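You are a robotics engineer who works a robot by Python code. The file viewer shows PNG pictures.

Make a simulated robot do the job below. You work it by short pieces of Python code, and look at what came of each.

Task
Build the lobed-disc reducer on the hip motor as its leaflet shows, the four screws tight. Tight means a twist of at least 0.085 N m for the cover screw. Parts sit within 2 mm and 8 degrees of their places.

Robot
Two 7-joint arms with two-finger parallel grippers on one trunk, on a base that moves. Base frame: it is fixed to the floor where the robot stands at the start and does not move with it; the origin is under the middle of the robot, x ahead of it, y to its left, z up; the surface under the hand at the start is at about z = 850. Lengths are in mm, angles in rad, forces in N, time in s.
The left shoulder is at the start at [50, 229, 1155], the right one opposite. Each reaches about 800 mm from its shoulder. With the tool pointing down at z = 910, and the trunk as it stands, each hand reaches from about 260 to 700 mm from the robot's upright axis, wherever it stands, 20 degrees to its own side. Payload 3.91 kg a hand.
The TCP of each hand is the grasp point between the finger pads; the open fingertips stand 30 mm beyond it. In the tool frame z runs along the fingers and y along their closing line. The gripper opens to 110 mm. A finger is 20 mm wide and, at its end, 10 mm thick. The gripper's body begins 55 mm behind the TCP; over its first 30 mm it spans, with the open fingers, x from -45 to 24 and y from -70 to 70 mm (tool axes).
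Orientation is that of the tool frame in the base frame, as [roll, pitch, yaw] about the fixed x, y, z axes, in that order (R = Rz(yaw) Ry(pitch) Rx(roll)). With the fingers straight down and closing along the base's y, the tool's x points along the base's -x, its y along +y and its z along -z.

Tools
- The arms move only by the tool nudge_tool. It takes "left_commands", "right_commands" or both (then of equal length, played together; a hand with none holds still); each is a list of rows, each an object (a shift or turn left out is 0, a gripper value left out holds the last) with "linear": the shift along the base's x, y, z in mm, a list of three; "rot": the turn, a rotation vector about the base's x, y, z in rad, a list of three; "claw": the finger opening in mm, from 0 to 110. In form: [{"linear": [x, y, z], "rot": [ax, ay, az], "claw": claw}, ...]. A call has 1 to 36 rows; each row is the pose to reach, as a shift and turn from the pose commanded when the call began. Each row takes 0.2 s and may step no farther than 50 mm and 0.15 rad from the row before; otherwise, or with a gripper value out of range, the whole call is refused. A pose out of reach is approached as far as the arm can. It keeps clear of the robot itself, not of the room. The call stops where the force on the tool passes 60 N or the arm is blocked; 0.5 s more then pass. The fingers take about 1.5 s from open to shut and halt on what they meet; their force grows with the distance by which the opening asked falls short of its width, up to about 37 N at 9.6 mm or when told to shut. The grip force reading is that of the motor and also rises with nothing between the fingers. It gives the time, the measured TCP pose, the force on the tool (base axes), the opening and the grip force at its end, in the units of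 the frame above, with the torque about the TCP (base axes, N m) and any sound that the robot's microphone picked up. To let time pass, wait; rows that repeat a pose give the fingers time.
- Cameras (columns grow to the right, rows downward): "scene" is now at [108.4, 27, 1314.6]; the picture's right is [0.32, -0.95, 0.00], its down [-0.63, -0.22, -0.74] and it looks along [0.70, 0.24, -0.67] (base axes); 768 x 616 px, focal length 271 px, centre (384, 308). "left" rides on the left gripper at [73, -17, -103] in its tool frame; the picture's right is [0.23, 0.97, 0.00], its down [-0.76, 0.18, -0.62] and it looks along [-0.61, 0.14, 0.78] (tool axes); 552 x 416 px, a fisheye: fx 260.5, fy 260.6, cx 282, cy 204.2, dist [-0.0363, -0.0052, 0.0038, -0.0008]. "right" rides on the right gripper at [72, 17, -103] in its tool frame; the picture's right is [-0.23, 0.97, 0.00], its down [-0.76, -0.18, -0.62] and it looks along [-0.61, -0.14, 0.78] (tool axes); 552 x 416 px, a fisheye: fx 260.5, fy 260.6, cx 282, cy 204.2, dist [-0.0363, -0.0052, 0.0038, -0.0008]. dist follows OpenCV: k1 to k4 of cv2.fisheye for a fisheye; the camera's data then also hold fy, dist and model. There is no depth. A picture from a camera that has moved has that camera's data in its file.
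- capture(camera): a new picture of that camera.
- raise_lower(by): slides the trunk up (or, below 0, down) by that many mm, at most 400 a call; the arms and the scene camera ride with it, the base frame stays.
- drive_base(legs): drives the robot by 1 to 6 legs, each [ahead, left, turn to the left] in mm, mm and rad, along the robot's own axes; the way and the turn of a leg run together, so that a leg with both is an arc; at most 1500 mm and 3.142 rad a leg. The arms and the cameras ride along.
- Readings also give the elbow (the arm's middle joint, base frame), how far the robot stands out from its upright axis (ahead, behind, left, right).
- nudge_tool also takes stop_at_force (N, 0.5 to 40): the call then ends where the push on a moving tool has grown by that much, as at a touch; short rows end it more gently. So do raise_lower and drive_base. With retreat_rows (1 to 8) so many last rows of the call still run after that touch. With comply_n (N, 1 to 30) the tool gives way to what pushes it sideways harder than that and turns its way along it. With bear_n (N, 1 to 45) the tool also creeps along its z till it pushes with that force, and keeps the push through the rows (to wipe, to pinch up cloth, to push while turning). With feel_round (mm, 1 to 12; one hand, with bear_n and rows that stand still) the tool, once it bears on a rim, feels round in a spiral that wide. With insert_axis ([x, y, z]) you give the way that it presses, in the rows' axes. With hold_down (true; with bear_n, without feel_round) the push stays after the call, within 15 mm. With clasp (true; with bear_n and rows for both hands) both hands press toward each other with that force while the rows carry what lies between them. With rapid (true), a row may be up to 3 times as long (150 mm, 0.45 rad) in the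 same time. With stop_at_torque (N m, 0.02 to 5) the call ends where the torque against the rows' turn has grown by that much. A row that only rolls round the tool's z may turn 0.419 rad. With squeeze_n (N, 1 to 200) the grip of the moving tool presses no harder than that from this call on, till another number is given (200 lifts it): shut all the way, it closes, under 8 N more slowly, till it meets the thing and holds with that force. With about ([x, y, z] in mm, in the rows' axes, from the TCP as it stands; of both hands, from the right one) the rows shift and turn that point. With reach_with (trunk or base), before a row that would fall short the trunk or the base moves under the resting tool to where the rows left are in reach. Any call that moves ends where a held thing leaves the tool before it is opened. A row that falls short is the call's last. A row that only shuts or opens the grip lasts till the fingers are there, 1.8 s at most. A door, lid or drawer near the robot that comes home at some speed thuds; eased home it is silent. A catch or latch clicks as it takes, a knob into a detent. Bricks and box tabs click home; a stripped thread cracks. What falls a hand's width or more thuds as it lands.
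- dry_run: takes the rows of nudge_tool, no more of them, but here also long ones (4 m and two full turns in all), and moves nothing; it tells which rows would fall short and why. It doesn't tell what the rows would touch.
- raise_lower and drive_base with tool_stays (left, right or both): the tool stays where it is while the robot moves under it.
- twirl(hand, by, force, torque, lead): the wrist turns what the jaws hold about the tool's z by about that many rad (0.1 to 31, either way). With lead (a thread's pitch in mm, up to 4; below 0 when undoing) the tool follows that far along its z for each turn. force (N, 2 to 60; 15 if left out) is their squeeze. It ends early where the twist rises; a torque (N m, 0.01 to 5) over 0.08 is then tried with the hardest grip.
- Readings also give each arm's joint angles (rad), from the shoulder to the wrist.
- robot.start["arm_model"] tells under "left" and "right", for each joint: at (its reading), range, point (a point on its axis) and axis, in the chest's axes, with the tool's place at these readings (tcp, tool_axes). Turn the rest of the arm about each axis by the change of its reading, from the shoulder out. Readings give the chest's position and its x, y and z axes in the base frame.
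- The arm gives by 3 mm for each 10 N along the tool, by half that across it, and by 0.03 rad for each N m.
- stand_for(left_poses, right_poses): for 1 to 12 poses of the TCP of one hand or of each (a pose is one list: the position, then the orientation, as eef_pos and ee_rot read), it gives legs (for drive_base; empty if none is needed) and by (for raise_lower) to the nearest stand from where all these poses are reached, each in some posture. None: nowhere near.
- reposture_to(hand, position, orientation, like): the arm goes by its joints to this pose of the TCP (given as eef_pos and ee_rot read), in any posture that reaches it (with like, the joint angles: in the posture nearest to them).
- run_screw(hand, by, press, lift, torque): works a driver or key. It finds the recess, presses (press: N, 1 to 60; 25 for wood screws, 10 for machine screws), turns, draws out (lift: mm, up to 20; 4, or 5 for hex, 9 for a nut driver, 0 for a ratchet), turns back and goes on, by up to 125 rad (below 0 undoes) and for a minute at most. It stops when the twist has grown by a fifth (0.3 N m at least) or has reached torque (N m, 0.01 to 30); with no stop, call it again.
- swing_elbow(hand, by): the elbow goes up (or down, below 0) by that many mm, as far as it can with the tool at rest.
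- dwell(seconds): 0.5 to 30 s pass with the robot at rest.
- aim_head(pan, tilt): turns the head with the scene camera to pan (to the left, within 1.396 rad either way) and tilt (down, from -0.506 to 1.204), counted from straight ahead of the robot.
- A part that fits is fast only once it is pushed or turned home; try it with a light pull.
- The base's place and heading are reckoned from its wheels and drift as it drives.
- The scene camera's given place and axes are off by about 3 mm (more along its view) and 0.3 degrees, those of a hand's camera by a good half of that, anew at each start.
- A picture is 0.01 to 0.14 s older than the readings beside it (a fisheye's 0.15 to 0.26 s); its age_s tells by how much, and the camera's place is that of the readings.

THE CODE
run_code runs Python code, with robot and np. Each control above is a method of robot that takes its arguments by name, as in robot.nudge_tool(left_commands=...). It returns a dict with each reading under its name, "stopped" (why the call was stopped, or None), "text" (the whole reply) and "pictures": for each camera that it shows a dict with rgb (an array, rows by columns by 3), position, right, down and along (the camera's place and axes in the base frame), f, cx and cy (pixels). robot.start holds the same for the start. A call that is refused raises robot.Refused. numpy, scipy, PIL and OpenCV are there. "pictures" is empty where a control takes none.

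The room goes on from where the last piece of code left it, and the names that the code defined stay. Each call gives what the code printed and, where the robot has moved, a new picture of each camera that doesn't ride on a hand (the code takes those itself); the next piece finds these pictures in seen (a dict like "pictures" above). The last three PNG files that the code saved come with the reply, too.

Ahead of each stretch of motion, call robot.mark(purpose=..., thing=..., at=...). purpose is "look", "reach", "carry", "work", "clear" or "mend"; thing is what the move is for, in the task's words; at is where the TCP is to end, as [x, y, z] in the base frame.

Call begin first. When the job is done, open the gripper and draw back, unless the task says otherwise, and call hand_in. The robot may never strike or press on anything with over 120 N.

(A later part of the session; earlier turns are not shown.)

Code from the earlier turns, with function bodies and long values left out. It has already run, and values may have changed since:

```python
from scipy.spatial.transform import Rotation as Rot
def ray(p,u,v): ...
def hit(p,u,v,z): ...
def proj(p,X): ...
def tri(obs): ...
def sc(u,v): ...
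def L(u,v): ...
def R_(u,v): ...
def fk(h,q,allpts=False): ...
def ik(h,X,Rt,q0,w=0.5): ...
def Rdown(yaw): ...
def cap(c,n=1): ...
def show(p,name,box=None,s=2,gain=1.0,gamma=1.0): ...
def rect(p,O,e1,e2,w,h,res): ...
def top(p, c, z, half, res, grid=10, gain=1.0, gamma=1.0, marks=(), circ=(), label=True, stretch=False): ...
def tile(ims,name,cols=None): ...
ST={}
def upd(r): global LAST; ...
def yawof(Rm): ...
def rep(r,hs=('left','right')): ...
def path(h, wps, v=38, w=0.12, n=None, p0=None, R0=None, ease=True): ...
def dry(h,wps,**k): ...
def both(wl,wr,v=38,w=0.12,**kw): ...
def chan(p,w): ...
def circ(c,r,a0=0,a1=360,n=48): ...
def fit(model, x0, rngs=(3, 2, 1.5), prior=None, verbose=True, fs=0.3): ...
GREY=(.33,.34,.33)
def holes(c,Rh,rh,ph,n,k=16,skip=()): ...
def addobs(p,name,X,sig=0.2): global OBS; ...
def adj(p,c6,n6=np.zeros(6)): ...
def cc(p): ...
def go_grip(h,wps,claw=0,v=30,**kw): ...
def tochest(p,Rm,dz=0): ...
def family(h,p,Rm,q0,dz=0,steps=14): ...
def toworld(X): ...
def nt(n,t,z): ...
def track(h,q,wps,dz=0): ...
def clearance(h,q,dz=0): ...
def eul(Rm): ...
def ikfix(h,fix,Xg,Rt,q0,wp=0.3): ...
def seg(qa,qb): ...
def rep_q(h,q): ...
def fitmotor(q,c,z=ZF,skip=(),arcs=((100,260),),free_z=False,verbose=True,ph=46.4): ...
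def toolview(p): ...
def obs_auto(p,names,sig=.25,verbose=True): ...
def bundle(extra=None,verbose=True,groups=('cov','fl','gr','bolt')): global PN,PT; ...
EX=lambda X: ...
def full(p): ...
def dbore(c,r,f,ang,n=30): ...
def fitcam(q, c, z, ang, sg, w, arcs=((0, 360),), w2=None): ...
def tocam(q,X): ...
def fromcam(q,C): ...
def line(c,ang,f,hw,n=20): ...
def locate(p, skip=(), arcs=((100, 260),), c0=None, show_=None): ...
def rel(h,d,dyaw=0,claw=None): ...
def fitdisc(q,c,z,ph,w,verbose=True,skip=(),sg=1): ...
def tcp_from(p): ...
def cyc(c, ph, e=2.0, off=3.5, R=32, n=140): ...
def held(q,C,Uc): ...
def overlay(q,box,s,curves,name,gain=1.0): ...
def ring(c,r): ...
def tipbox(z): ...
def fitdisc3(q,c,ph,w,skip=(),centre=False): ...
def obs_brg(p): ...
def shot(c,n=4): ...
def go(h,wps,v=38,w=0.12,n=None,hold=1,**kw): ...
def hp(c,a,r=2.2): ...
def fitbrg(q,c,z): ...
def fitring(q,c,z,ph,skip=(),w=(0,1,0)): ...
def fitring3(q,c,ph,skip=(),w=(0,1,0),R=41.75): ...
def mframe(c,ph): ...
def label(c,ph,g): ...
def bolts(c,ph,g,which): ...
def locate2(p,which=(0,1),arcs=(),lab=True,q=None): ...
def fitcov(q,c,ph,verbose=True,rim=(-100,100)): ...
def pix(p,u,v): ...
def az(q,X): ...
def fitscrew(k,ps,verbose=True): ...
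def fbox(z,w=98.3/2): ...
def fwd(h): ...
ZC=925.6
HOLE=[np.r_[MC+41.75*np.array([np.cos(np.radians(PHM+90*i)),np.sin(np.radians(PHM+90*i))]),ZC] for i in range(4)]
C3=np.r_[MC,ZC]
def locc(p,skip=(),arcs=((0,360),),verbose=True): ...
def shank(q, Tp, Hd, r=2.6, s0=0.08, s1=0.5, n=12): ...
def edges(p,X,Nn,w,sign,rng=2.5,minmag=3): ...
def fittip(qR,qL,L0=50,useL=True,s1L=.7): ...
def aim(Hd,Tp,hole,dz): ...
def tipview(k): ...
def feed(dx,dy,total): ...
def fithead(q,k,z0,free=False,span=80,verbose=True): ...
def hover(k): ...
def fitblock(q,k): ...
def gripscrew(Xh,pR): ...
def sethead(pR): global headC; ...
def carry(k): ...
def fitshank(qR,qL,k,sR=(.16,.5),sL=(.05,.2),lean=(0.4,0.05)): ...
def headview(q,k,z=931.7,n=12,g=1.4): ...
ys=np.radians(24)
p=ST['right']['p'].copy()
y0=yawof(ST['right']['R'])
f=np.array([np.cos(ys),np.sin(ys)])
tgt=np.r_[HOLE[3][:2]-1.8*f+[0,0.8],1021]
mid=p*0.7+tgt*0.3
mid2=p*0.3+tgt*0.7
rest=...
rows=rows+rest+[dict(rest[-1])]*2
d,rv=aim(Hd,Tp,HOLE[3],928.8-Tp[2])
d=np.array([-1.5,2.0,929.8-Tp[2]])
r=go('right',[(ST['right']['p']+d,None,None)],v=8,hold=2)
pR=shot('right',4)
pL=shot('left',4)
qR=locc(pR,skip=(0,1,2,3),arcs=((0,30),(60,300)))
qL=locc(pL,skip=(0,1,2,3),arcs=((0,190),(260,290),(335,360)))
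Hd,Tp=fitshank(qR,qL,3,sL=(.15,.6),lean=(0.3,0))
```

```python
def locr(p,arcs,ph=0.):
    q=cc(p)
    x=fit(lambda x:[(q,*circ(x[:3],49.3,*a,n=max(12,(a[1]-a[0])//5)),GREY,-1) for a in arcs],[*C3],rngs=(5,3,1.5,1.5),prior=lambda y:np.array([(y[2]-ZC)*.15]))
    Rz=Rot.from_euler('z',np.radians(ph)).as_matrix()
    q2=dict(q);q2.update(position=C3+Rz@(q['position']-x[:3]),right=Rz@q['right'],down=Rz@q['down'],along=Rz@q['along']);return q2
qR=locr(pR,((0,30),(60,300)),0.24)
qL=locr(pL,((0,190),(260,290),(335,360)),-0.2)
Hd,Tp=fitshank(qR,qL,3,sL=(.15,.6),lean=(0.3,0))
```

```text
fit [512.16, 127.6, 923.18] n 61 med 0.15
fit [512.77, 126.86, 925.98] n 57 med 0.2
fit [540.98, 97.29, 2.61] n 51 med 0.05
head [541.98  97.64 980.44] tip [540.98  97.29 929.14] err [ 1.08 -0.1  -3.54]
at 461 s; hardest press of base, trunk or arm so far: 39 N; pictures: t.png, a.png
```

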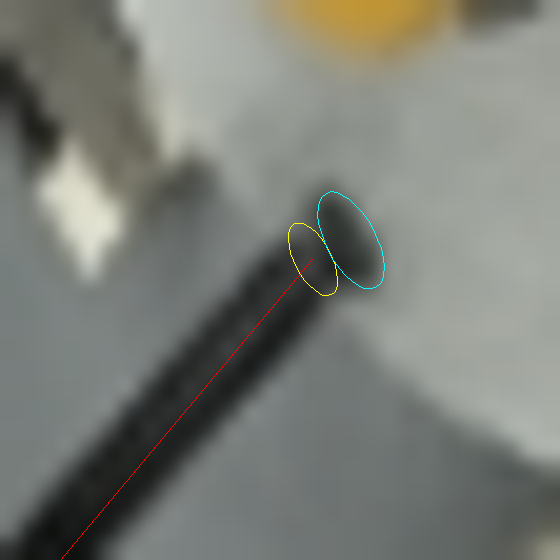

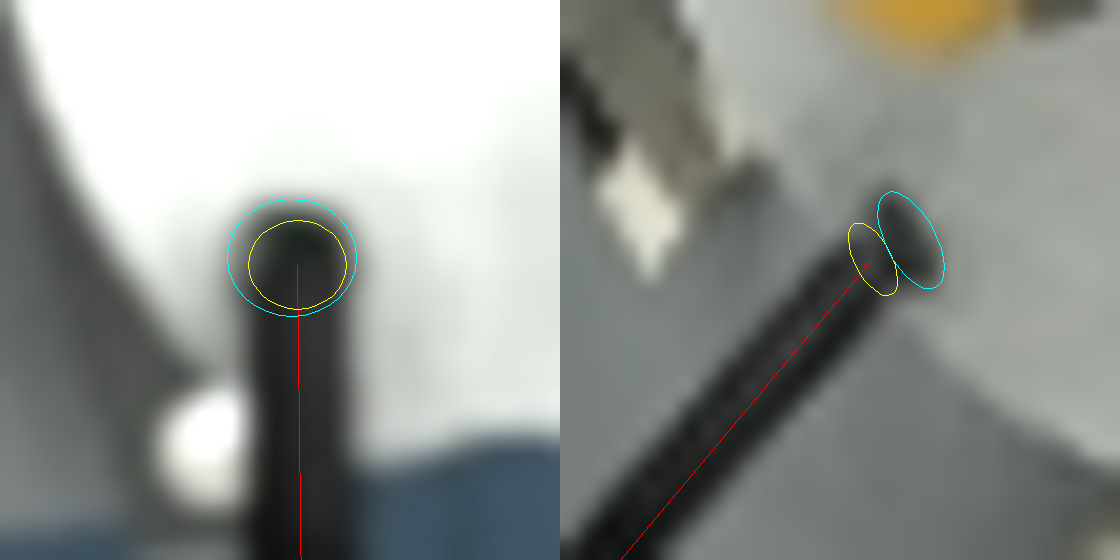

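```python
r=feed(0.6,-0.1,42.5)
pR=shot('right',4); pL=shot('left',4)
show(pR,'b.png',(200,90,400,260),5)
print(tcp_from(pR))
```

```text
t 465.4 stopped: stopped in row 21 (right hand): the force on the tool changed by as much as was asked; the commanded pose now lies on the row's line, as far along as the tool got
  > right joints allow a turn about the tool's z of: [4.712, -1.222]
  > hardest press of base, trunk or arm so far: 39 N
  > stopped in row 21 (right hand): the force on the tool changed by as much as was asked; the commanded pose now lies on the row's line, as far along as the tool got
right p [540.2  99.  964.1] yaw 23.8 z [0.004, 0.004, -1.0] w 8.4 g 25.4 F [-0.2  0.3  0.2] T [-0.01  0.01 -0.01] q [ 1.41  0.54 -1.49  2.04 -1.7   1.63 -1.65]
chest [ 173.9   16.5 1179.6]
[539.71  97.36 964.42]
at 465 s; hardest press of base, trunk or arm so far: 39 N; pictures: scene, b.png
```

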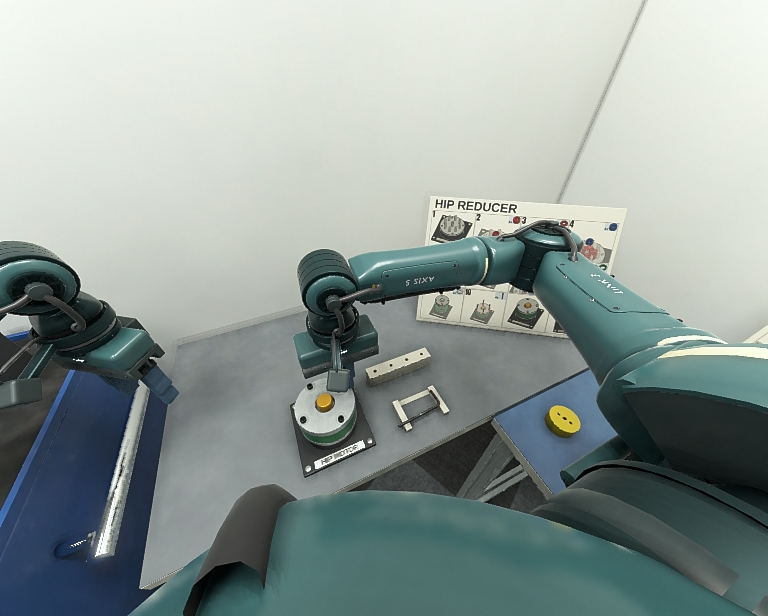

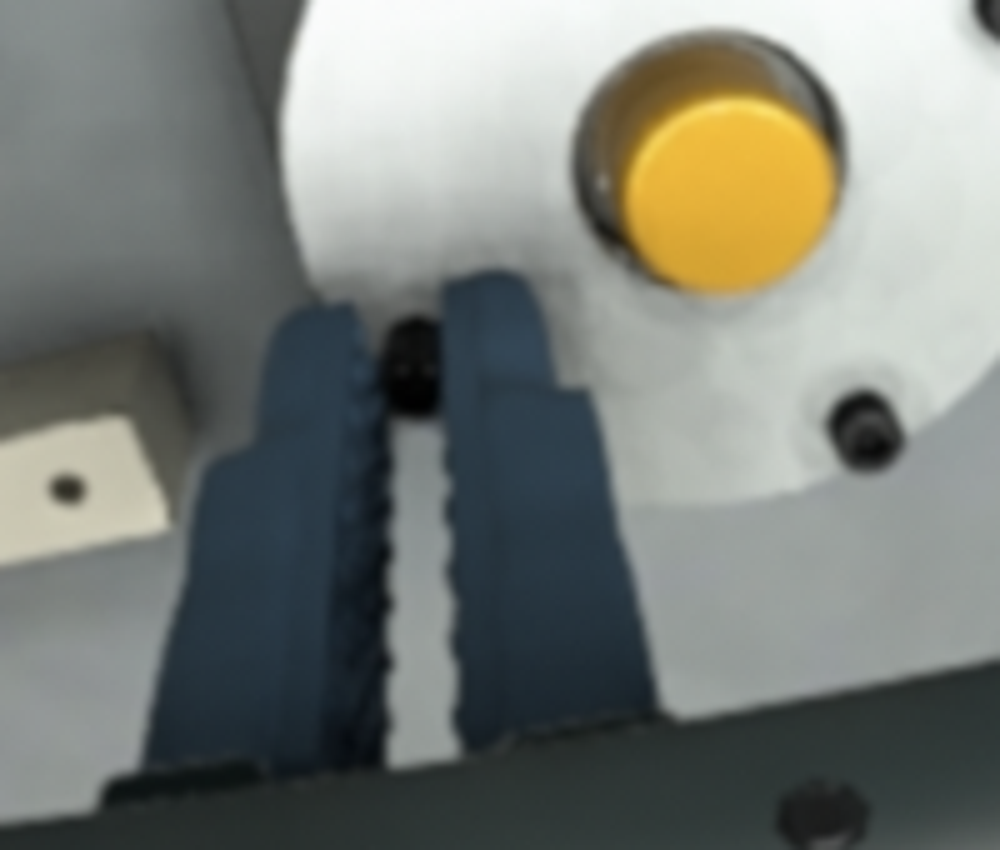

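```python
robot.mark(purpose='work',thing='cover screw 4',at=[540.5,98,961.3])
r=robot.twirl(hand='right',by=31,force=15,torque=0.12,lead=0.65); rep(r,('right',))
if r['stopped'] is None and ST['right']['p'][2]>960:
    r=robot.twirl(hand='right',by=12,force=15,torque=0.12,lead=0.25); rep(r,('right',))
pR=shot('right',4); pL=shot('left',4)
show(pL,'a.png',(0,90,130,220),6)
show(pR,'b.png',(200,90,400,260),5)
print(tcp_from(pR))
```

```text
t 529.1 stopped: None
  > hardest press of base, trunk or arm so far: 39 N
  > fingers rolled: 23.213
  > strokes: 8
right p [539.8  97.8 959. ] yaw 132.2 z [-0.003, 0.01, -1.0] w 15.6 g 0.1 F [-0.2  0.5 -0.4] T [-0.01  0.    0.02] q [ 1.12  0.49 -1.19  2.04 -1.87  1.87  2.68]
chest [ 173.9   16.5 1179.7]
[542.36  97.46 960.03]
at 529 s; hardest press of base, trunk or arm so far: 39 N; pictures: scene, a.png, b.png
```

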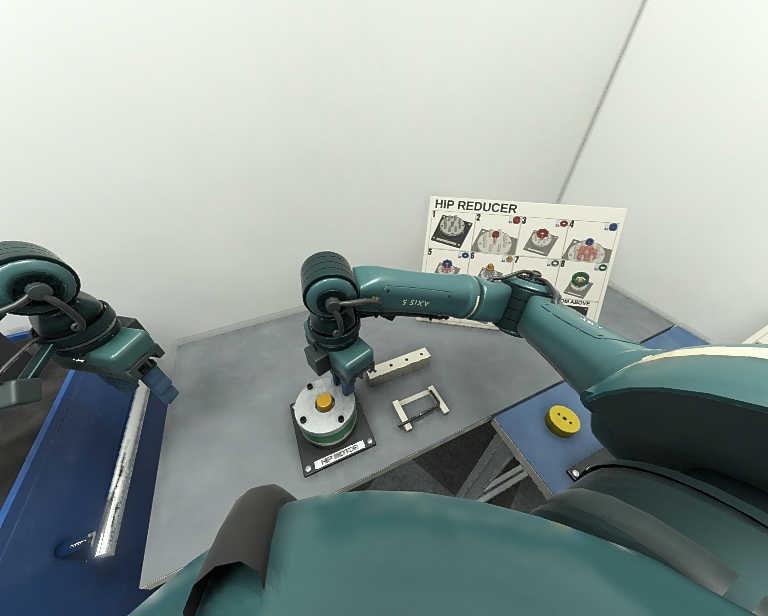

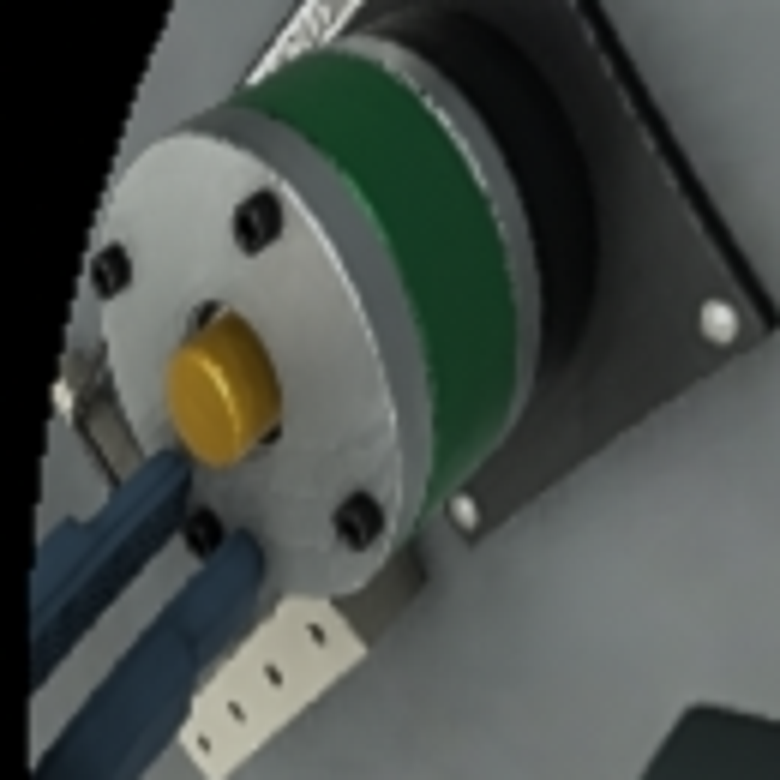

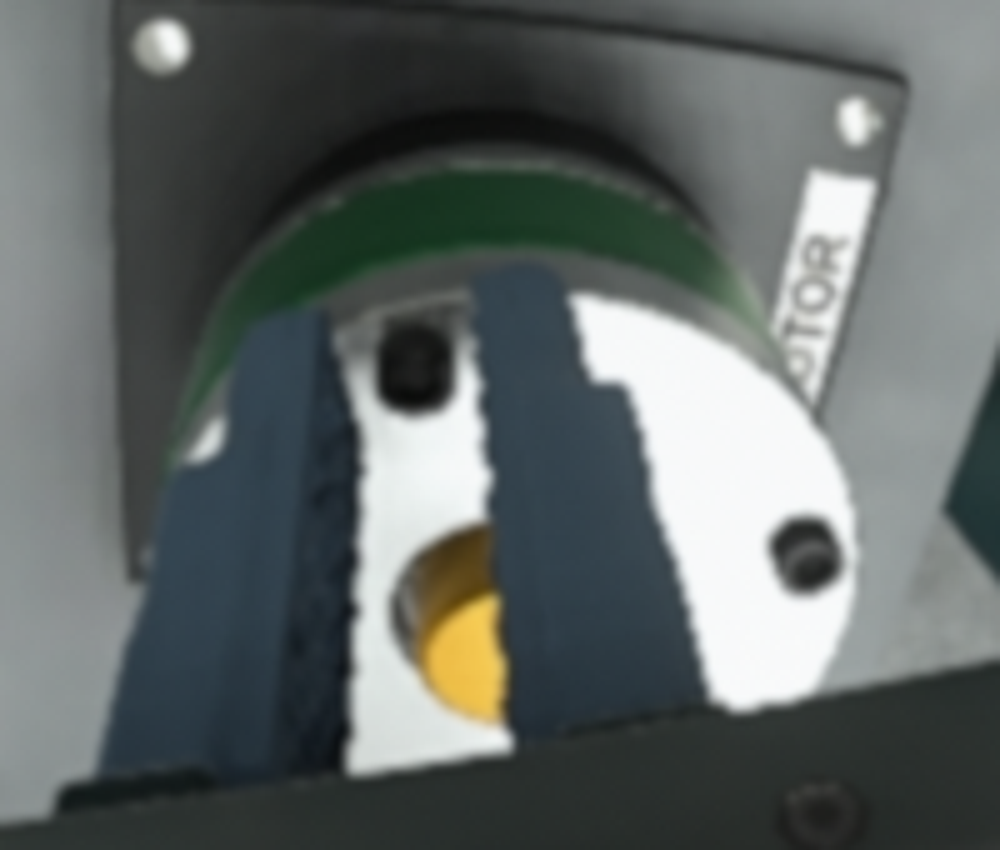

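```python
r=robot.twirl(hand='right',by=12,force=15,torque=0.12,lead=0.1); rep(r,('right',)); print(r.get('right_mean force'))
pR=shot('right',6); pL=shot('left',6)
show(pL,'a.png',(0,90,130,220),6)
show(pR,'b.png',(200,90,400,260),5)
print(tcp_from(pR))
```

```text
t 590.8 stopped: None
  > hardest press of base, trunk or arm so far: 39 N
  > fingers rolled: 12.008
  > strokes: 8
right p [540.4  98.7 960.8] yaw 149.3 z [-0.001, 0.014, -1.0] w 16.2 g 0.1 F [-0.3 -0.4  0. ] T [ 0.02 -0.04  0.01] q [ 1.12  0.49 -1.18  2.04 -1.87  1.87  2.38]
chest [ 173.9   16.5 1179.7]
[0.34, -0.19, 0.1]
[541.31  98.16 961.78]
at 591 s; hardest press of base, trunk or arm so far: 39 N; pictures: scene, a.png, b.png
```

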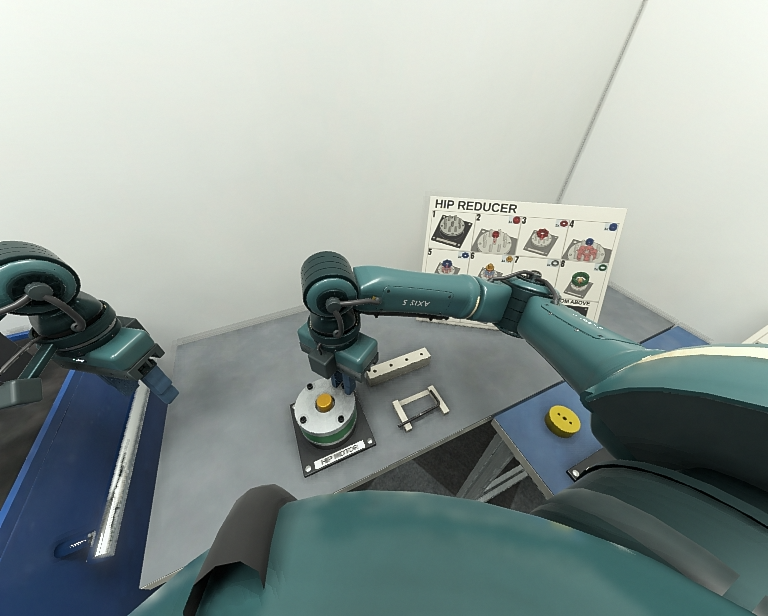

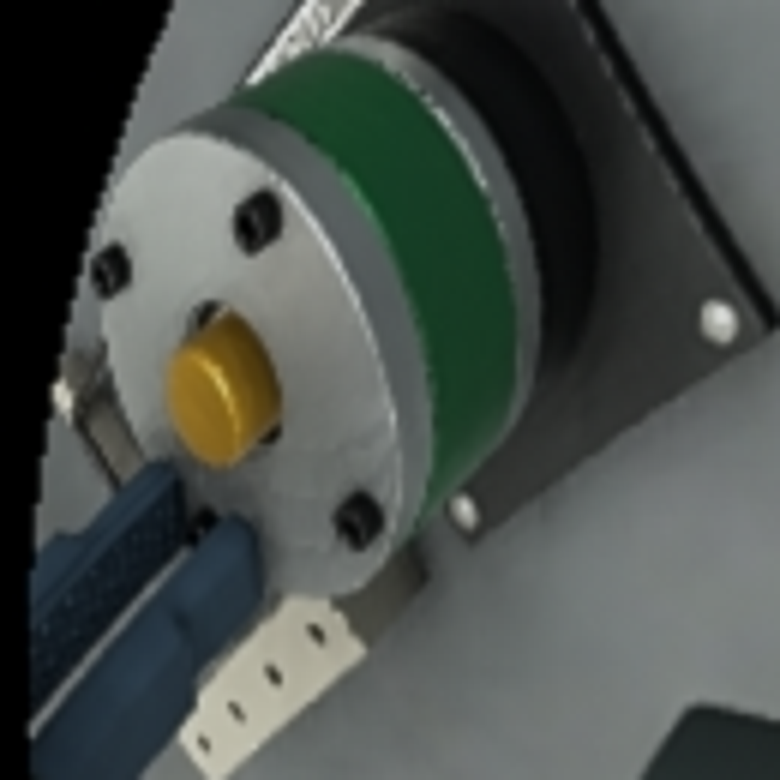

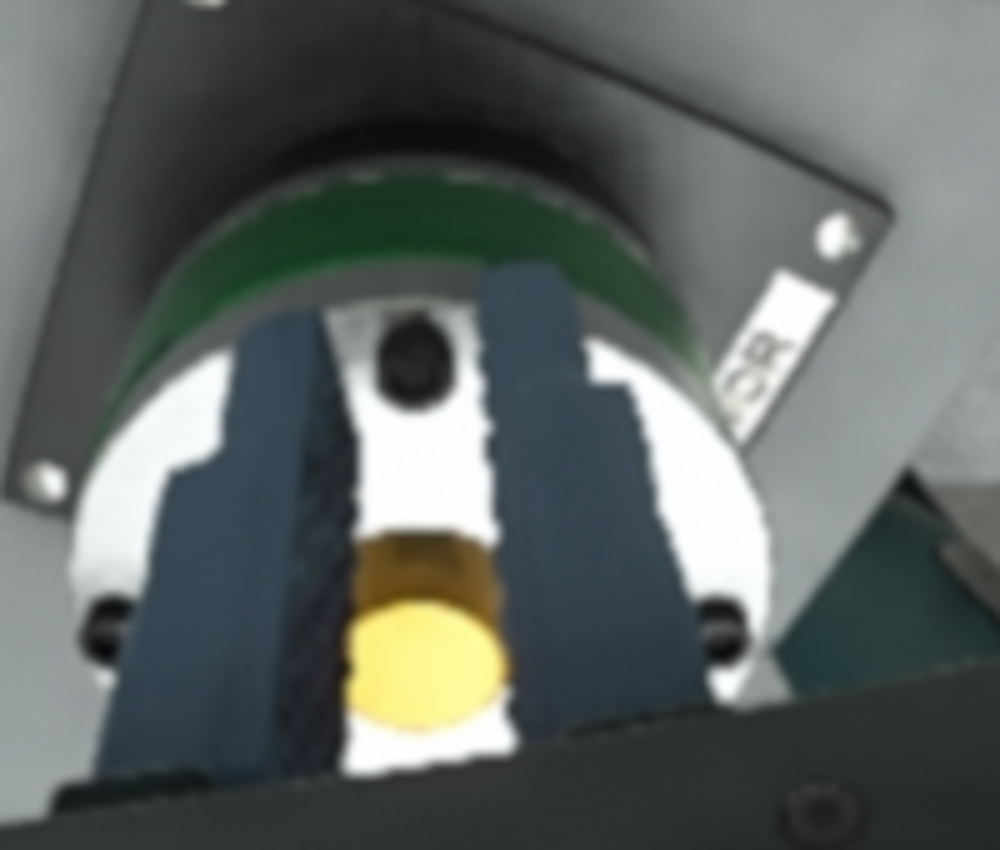

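```python
print(r['text'])
pR=shot('right',10); pL=shot('left',10)
qR=locr(pR,((0,30),(245,275),(-52,-36)),0.)
qL=locr(pL,((0,190),(255,280),(345,360)),-0.2)
print(fithead(qR,3,932.),fithead(qR,0,932.,span=40),fithead(qR,2,932.,span=40))
tile([headview(qL,3,g=2),headview(qR,3,n=20,g=1.3)],'a.png')
show(pR,'b.png',(262,140,302,180),20,gain=2.0,gamma=0.6)
```

```text
time_s: 590.8
left_eef_pos: [506.6, 388.2, 994.7]
left_ee_rot: [3.138, 0.004, 2.966]
left_ft_force: [-0.3, 0.0, 0.1]
left_mean force: [0.01, 0.04, -0.05]
left_ft_torque: [0.01, 0.01, -0.03]
left_gripper_width: 59.9
left_grasp_force: 0.1
left_joint angles: [1.599, 0.831, -1.592, 1.827, -1.559, 1.564, -2.742]
left_elbow: [244.9, 533.7, 1185.6]
right_eef_pos: [540.4, 98.7, 960.8]
right_ee_rot: [-3.13, 0.008, -0.536]
right_ft_force: [-0.3, -0.4, 0.0]
right_mean force: [0.34, -0.19, 0.1]
right_ft_torque: [0.02, -0.04, 0.01]
right_gripper_width: 16.2
right_grasp_force: 0.1
right_joint angles: [1.117, 0.489, -1.182, 2.04, -1.869, 1.873, 2.382]
right_elbow: [599.2, -187.2, 1064.8]
trunk travel left (down, up): [-400.0, 103.0]
robot x, y, heading: [173.0, 14.4, 0.424]
stands out: [506.0, 295.0, 506.0, 424.0]
chest position: [173.9, 16.5, 1179.7]
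chest axes: [[0.9136, 0.4067, 0.0], [-0.4067, 0.9136, 0.0], [0.0, 0.0, 1.0]]
head pan, tilt: [-0.421, 0.733]
hardest press of base, trunk or arm so far: 39 N
fingers rolled: 12.008
strokes: 8
fit [509.04, 128.56, 924.97] n 37 med 0.26
fit [512.82, 127.26, 926.01] n 50 med 0.2
fit [931.51, -0.34, 4.51] n 25 med 0.11
fit [932.61, 0.15, 4.5] n 19 med 0.05
fit [931.55, 0.55, 4.5] n 25 med 0.21
[542.31  97.43 931.51] [540.48 156.15 932.61] [482.81  95.25 931.55]
at 591 s; hardest press of base, trunk or arm so far: 39 N; pictures: t.png, a.png, b.png
```

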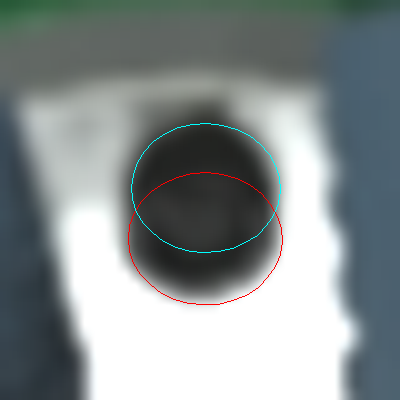

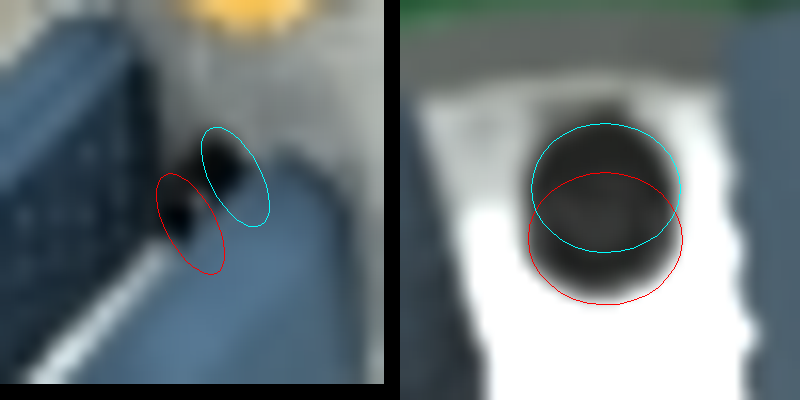

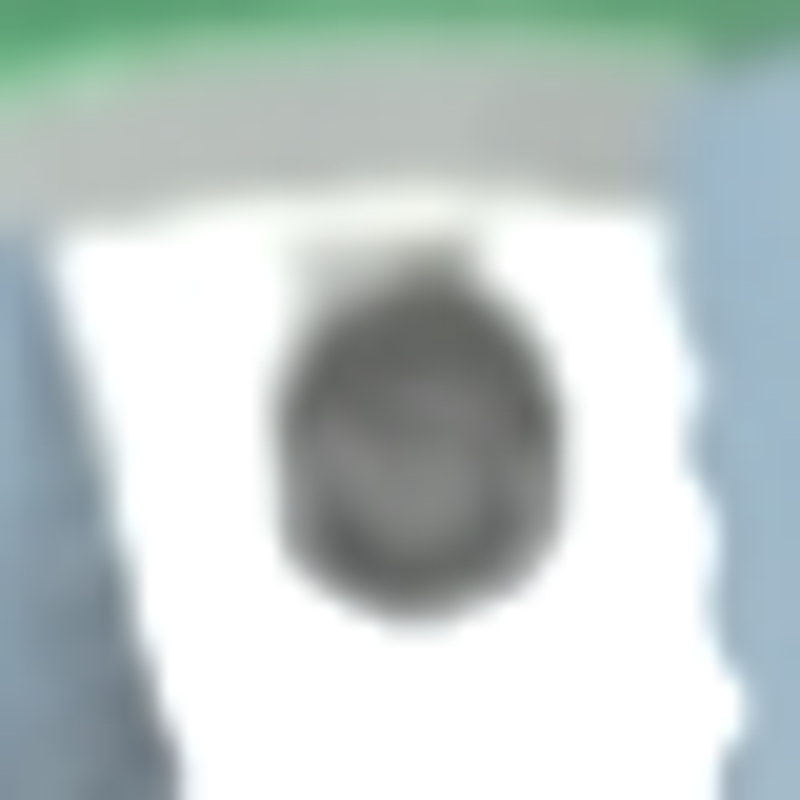

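```python
robot.mark(purpose='work',thing='cover screw 4',at=[540.6,98.4,960.3])
az_=-ST['right']['R'][:,2]
rows=[dict(linear=[0,0,-0.25*k],rot=(az_*0.14*k).tolist()) for k in (1,2,3,4)]
rows+=[dict(rows[-1],claw=0)]
r=robot.nudge_tool(right_commands=rows,squeeze_n=200); rep(r,('right',))
T0=np.array(r['right_ft_torque'])
rows=[dict(rot=(-az_*0.04*k).tolist()) for k in range(1,21)]
r=robot.nudge_tool(right_commands=rows,stop_at_torque=0.12); rep(r,('right',))
```

```text
t 592.5 stopped: None
  > right joints allow a turn about the tool's z of: [1.222, -4.887]
  > hardest press of base, trunk or arm so far: 39 N
right p [540.   98.6 960.3] yaw -178.2 z [0.002, 0.012, -1.0] w 8.4 g 37.0 F [-1.9  0.8  2.3] T [0.02 0.09 0.04] q [ 1.25  0.53 -1.32  2.04 -1.79  1.75  1.85]
chest [ 174.3   17.5 1178.8]
t 595.7 stopped: stopped in row 7 (right hand): the torque grew by the amount asked; the commanded pose is now the measured one
  > right joints allow a turn about the tool's z of: [0.873, -5.061]
  > hardest press of base, trunk or arm so far: 39 N
  > stopped in row 7 (right hand): the torque grew by the amount asked; the commanded pose is now the measured one
right p [540.5  98.7 960.3] yaw 167.9 z [0.002, 0.01, -1.0] w 8.8 g 36.9 F [-0.2  0.7 -0.2] T [-0.06  0.01 -0.03] q [ 1.24  0.52 -1.31  2.04 -1.8   1.77  2.09]
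chest [ 174.6   17.3 1178.8]
at 596 s; hardest press of base, trunk or arm so far: 39 N; pictures: scene
```

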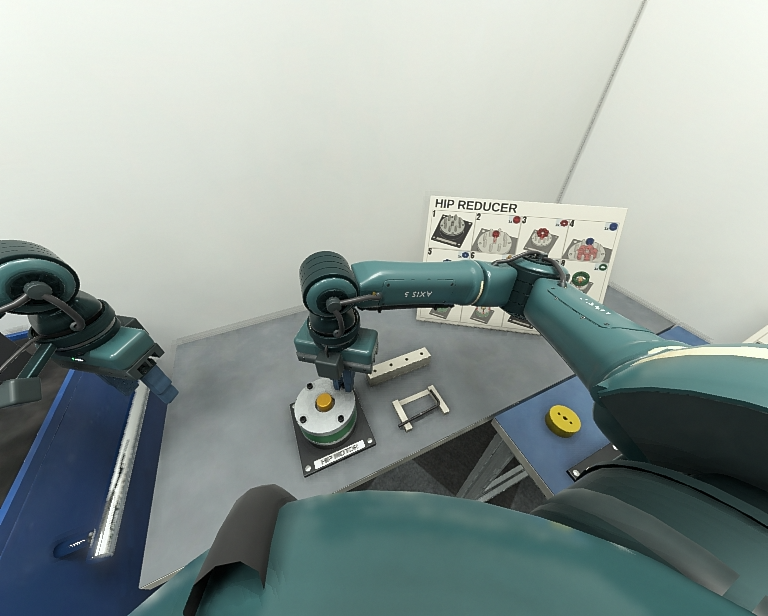

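```python
def tz(n=12):
    v=[]
    for i in range(n):
        c=robot.capture(camera='right')
        if 'right_ft_torque' not in c: print(list(c.keys())); return None
        v.append(c['right_ft_torque']+c['right_ft_force'])
    v=np.array(v); return v.mean(0).round(3),v.std(0).round(3)
print(tz())
rows=[dict(rot=(-az_*0.02*k).tolist()) for k in range(1,6)]
r=robot.nudge_tool(right_commands=rows,stop_at_torque=0.2); rep(r,('right',))
print(tz())
```

```text
['stopped', 'text', 'taken', 'pictures']
None
t 598.0 stopped: stopped in row 5 (right hand): the torque grew by the amount asked; the commanded pose is now the measured one
  > right joints allow a turn about the tool's z of: [0.873, -5.061]
  > hardest press of base, trunk or arm so far: 39 N
  > stopped in row 5 (right hand): the torque grew by the amount asked; the commanded pose is now the measured one
right p [540.5  98.5 960.3] yaw 162.6 z [0.001, 0.014, -1.0] w 8.9 g 36.7 F [0.7 0.2 1.1] T [0.   0.04 0.02] q [ 1.28  0.53 -1.36  2.04 -1.78  1.73  2.19]
chest [ 174.3   16.6 1179.6]
['stopped', 'text', 'taken', 'pictures']
None
at 598 s; hardest press of base, trunk or arm so far: 39 N; pictures: scene
```

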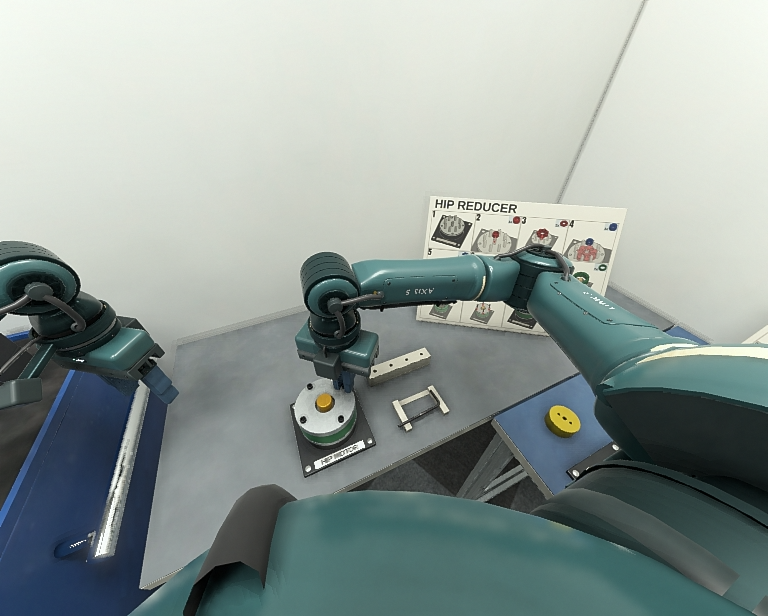

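```python
p=ST['right']['p'].copy()
tgt=np.array([560,30,1060.])
robot.mark(purpose='clear',thing='hip motor with its reducer',at=tgt.tolist())
rows=[dict(linear=[0,0,0],claw=18)]+path('right',[(p+[0,0,20],None,18),(p*0.6+tgt*0.4+[0,0,22],None,60),(tgt,None,60)],v=25)
rows+=[dict(rows[-1])]*2
r=robot.nudge_tool(right_commands=rows); rep(r)
pR=shot('right',8); pL=shot('left',8)
show(pL,'a.png',(0,90,130,220),6)
show(pR,'b.png',(0,0,552,416),2)
qL=locr(pL,((0,190),(255,285),(340,360)),-0.2)
print([fithead(qL,k,932.,verbose=False).round(2) for k in range(4)])
```

```text
t 600.4 stopped: None
  > right joints allow a turn about the tool's z of: [0.873, -5.061]
  > hardest press of base, trunk or arm so far: 39 N
left p [506.6 388.3 994.6] yaw -10.1 z [0.005, 0.003, -1.0] w 59.9 g 0.1 F [ 0.4 -0.2  0.3] T [-0.03  0.   -0.01] q [ 1.59  0.83 -1.59  1.83 -1.56  1.56 -2.74]
right p [ 559.8   31.1 1059.6] yaw 162.9 z [0.005, 0.016, -1.0] w 59.5 g 0.1 F [-0.4  0.5  0.8] T [ 0.01 -0.02  0.01] q [ 1.53  0.77 -1.29  2.15 -1.46  1.78  2.11]
chest [ 174.4   16.7 1183.4]
fit [512.99, 126.18, 925.44] n 56 med 0.2
[array([541.14, 156.46, 931.71]), array([482.18, 154.9 , 931.68]), array([483.26,  95.79, 931.49]), array([542.6 ,  97.39, 931.43])]
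at 600 s; hardest press of base, trunk or arm so far: 39 N; pictures: scene, a.png, b.png
```

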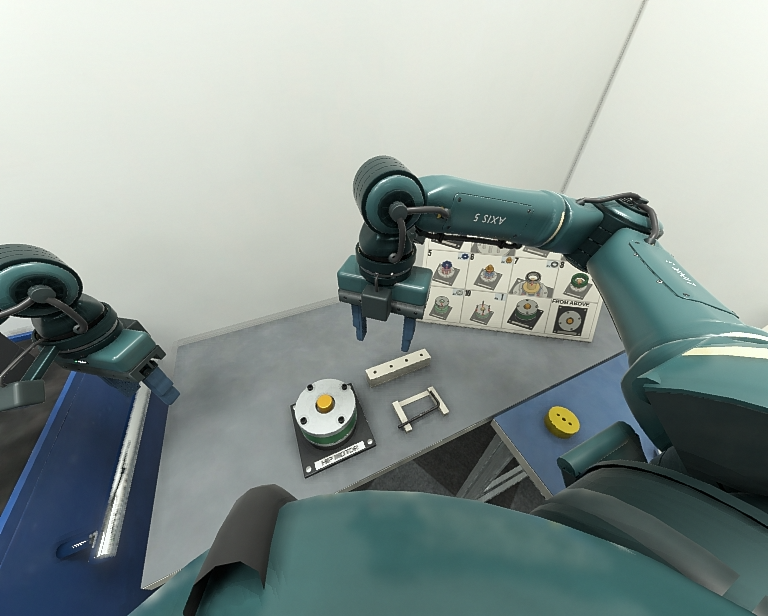

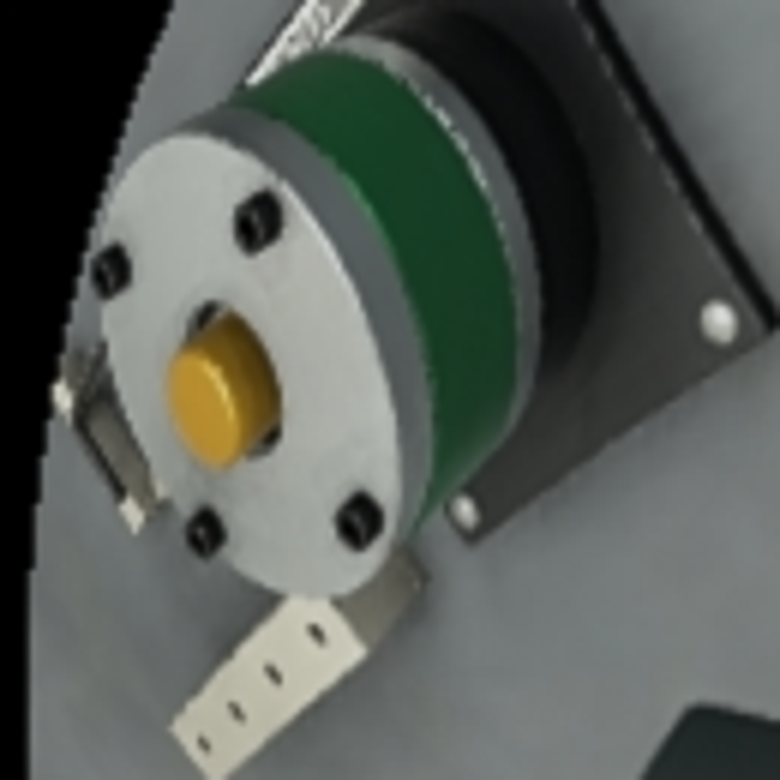

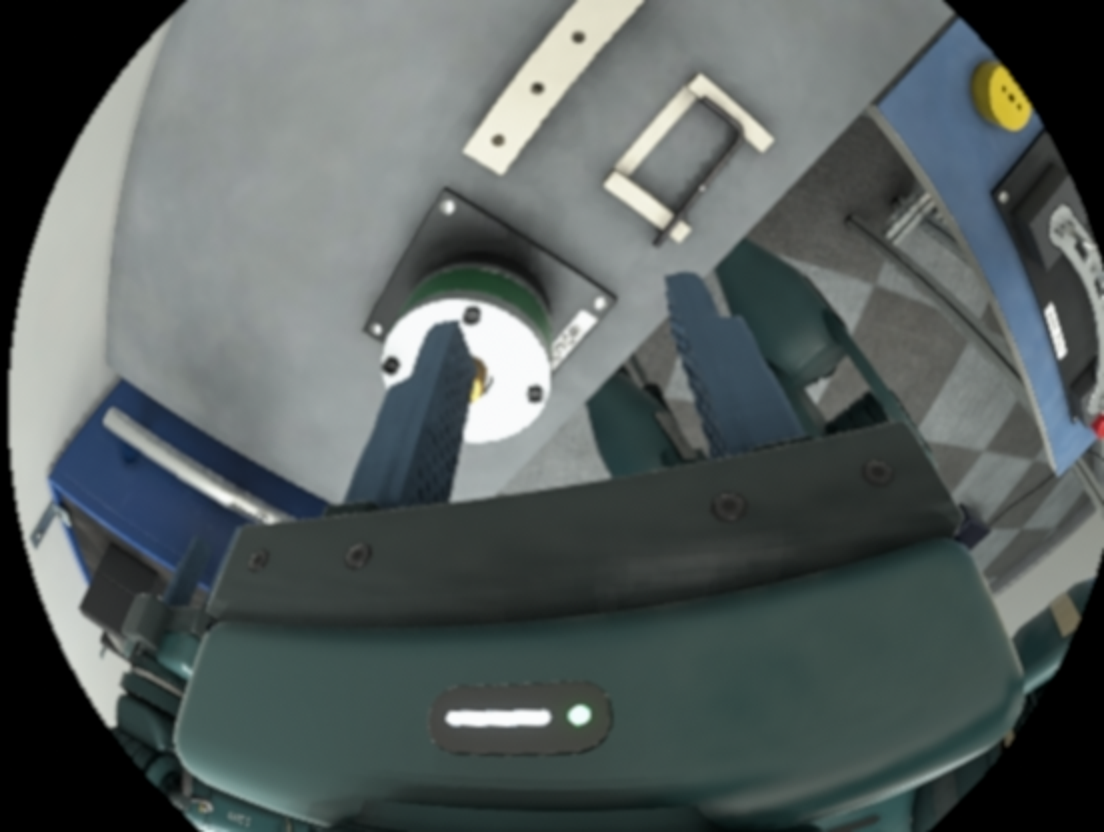

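```python
pS=shot('scene',10)
show(pS,'a.png',(415,250,605,345),6)
show(pS,'b.png',(275,340,465,485),5)
```

```text
at 600 s; hardest press of base, trunk or arm so far: 39 N; pictures: a.png, b.png
```

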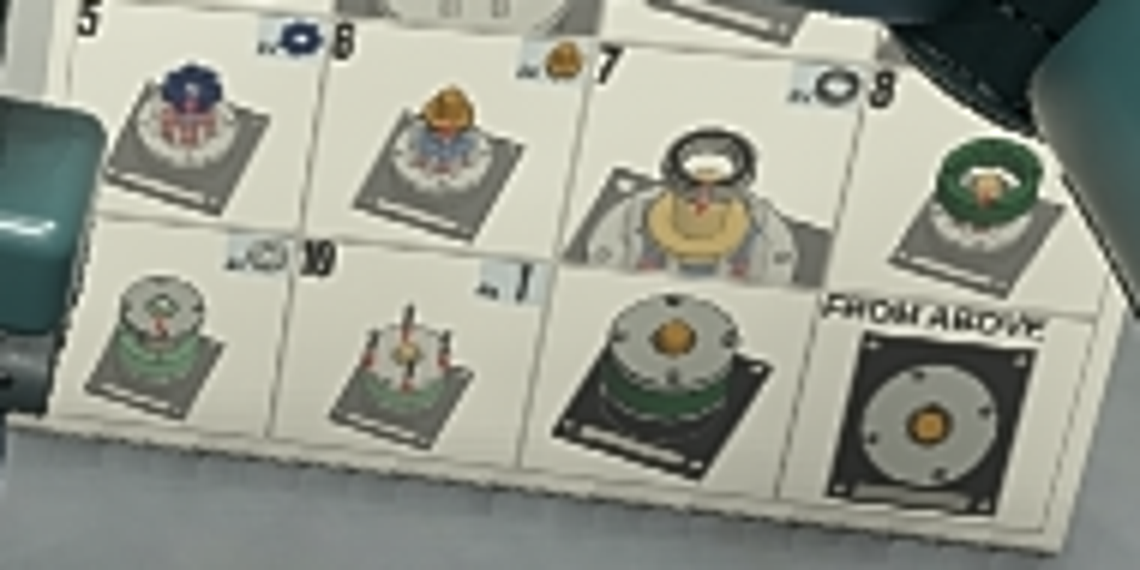

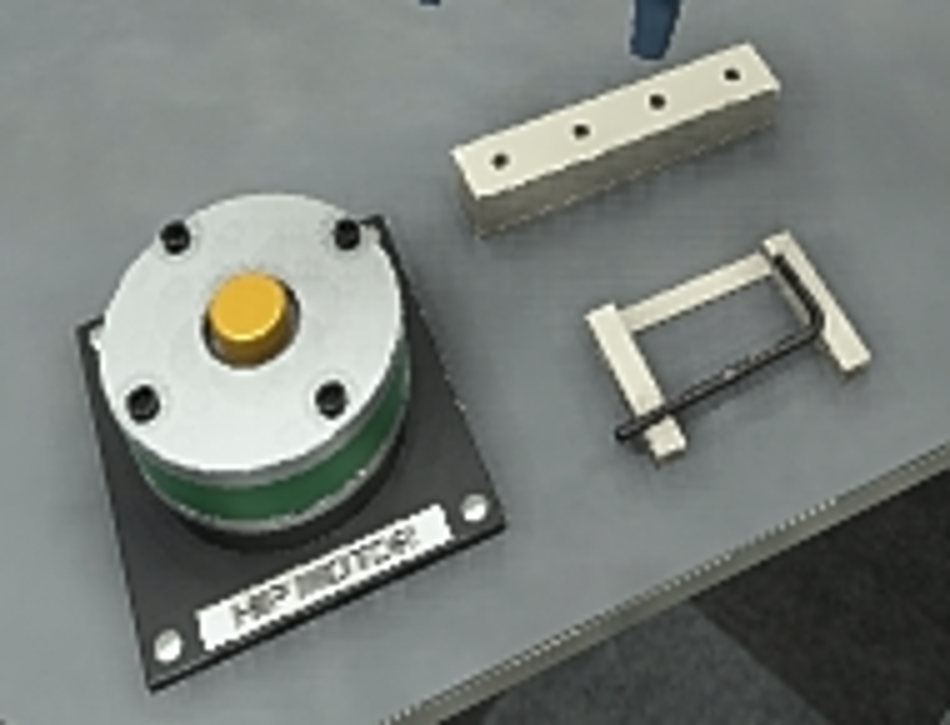

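Request:
hand_in()

```text
Handed in.
```

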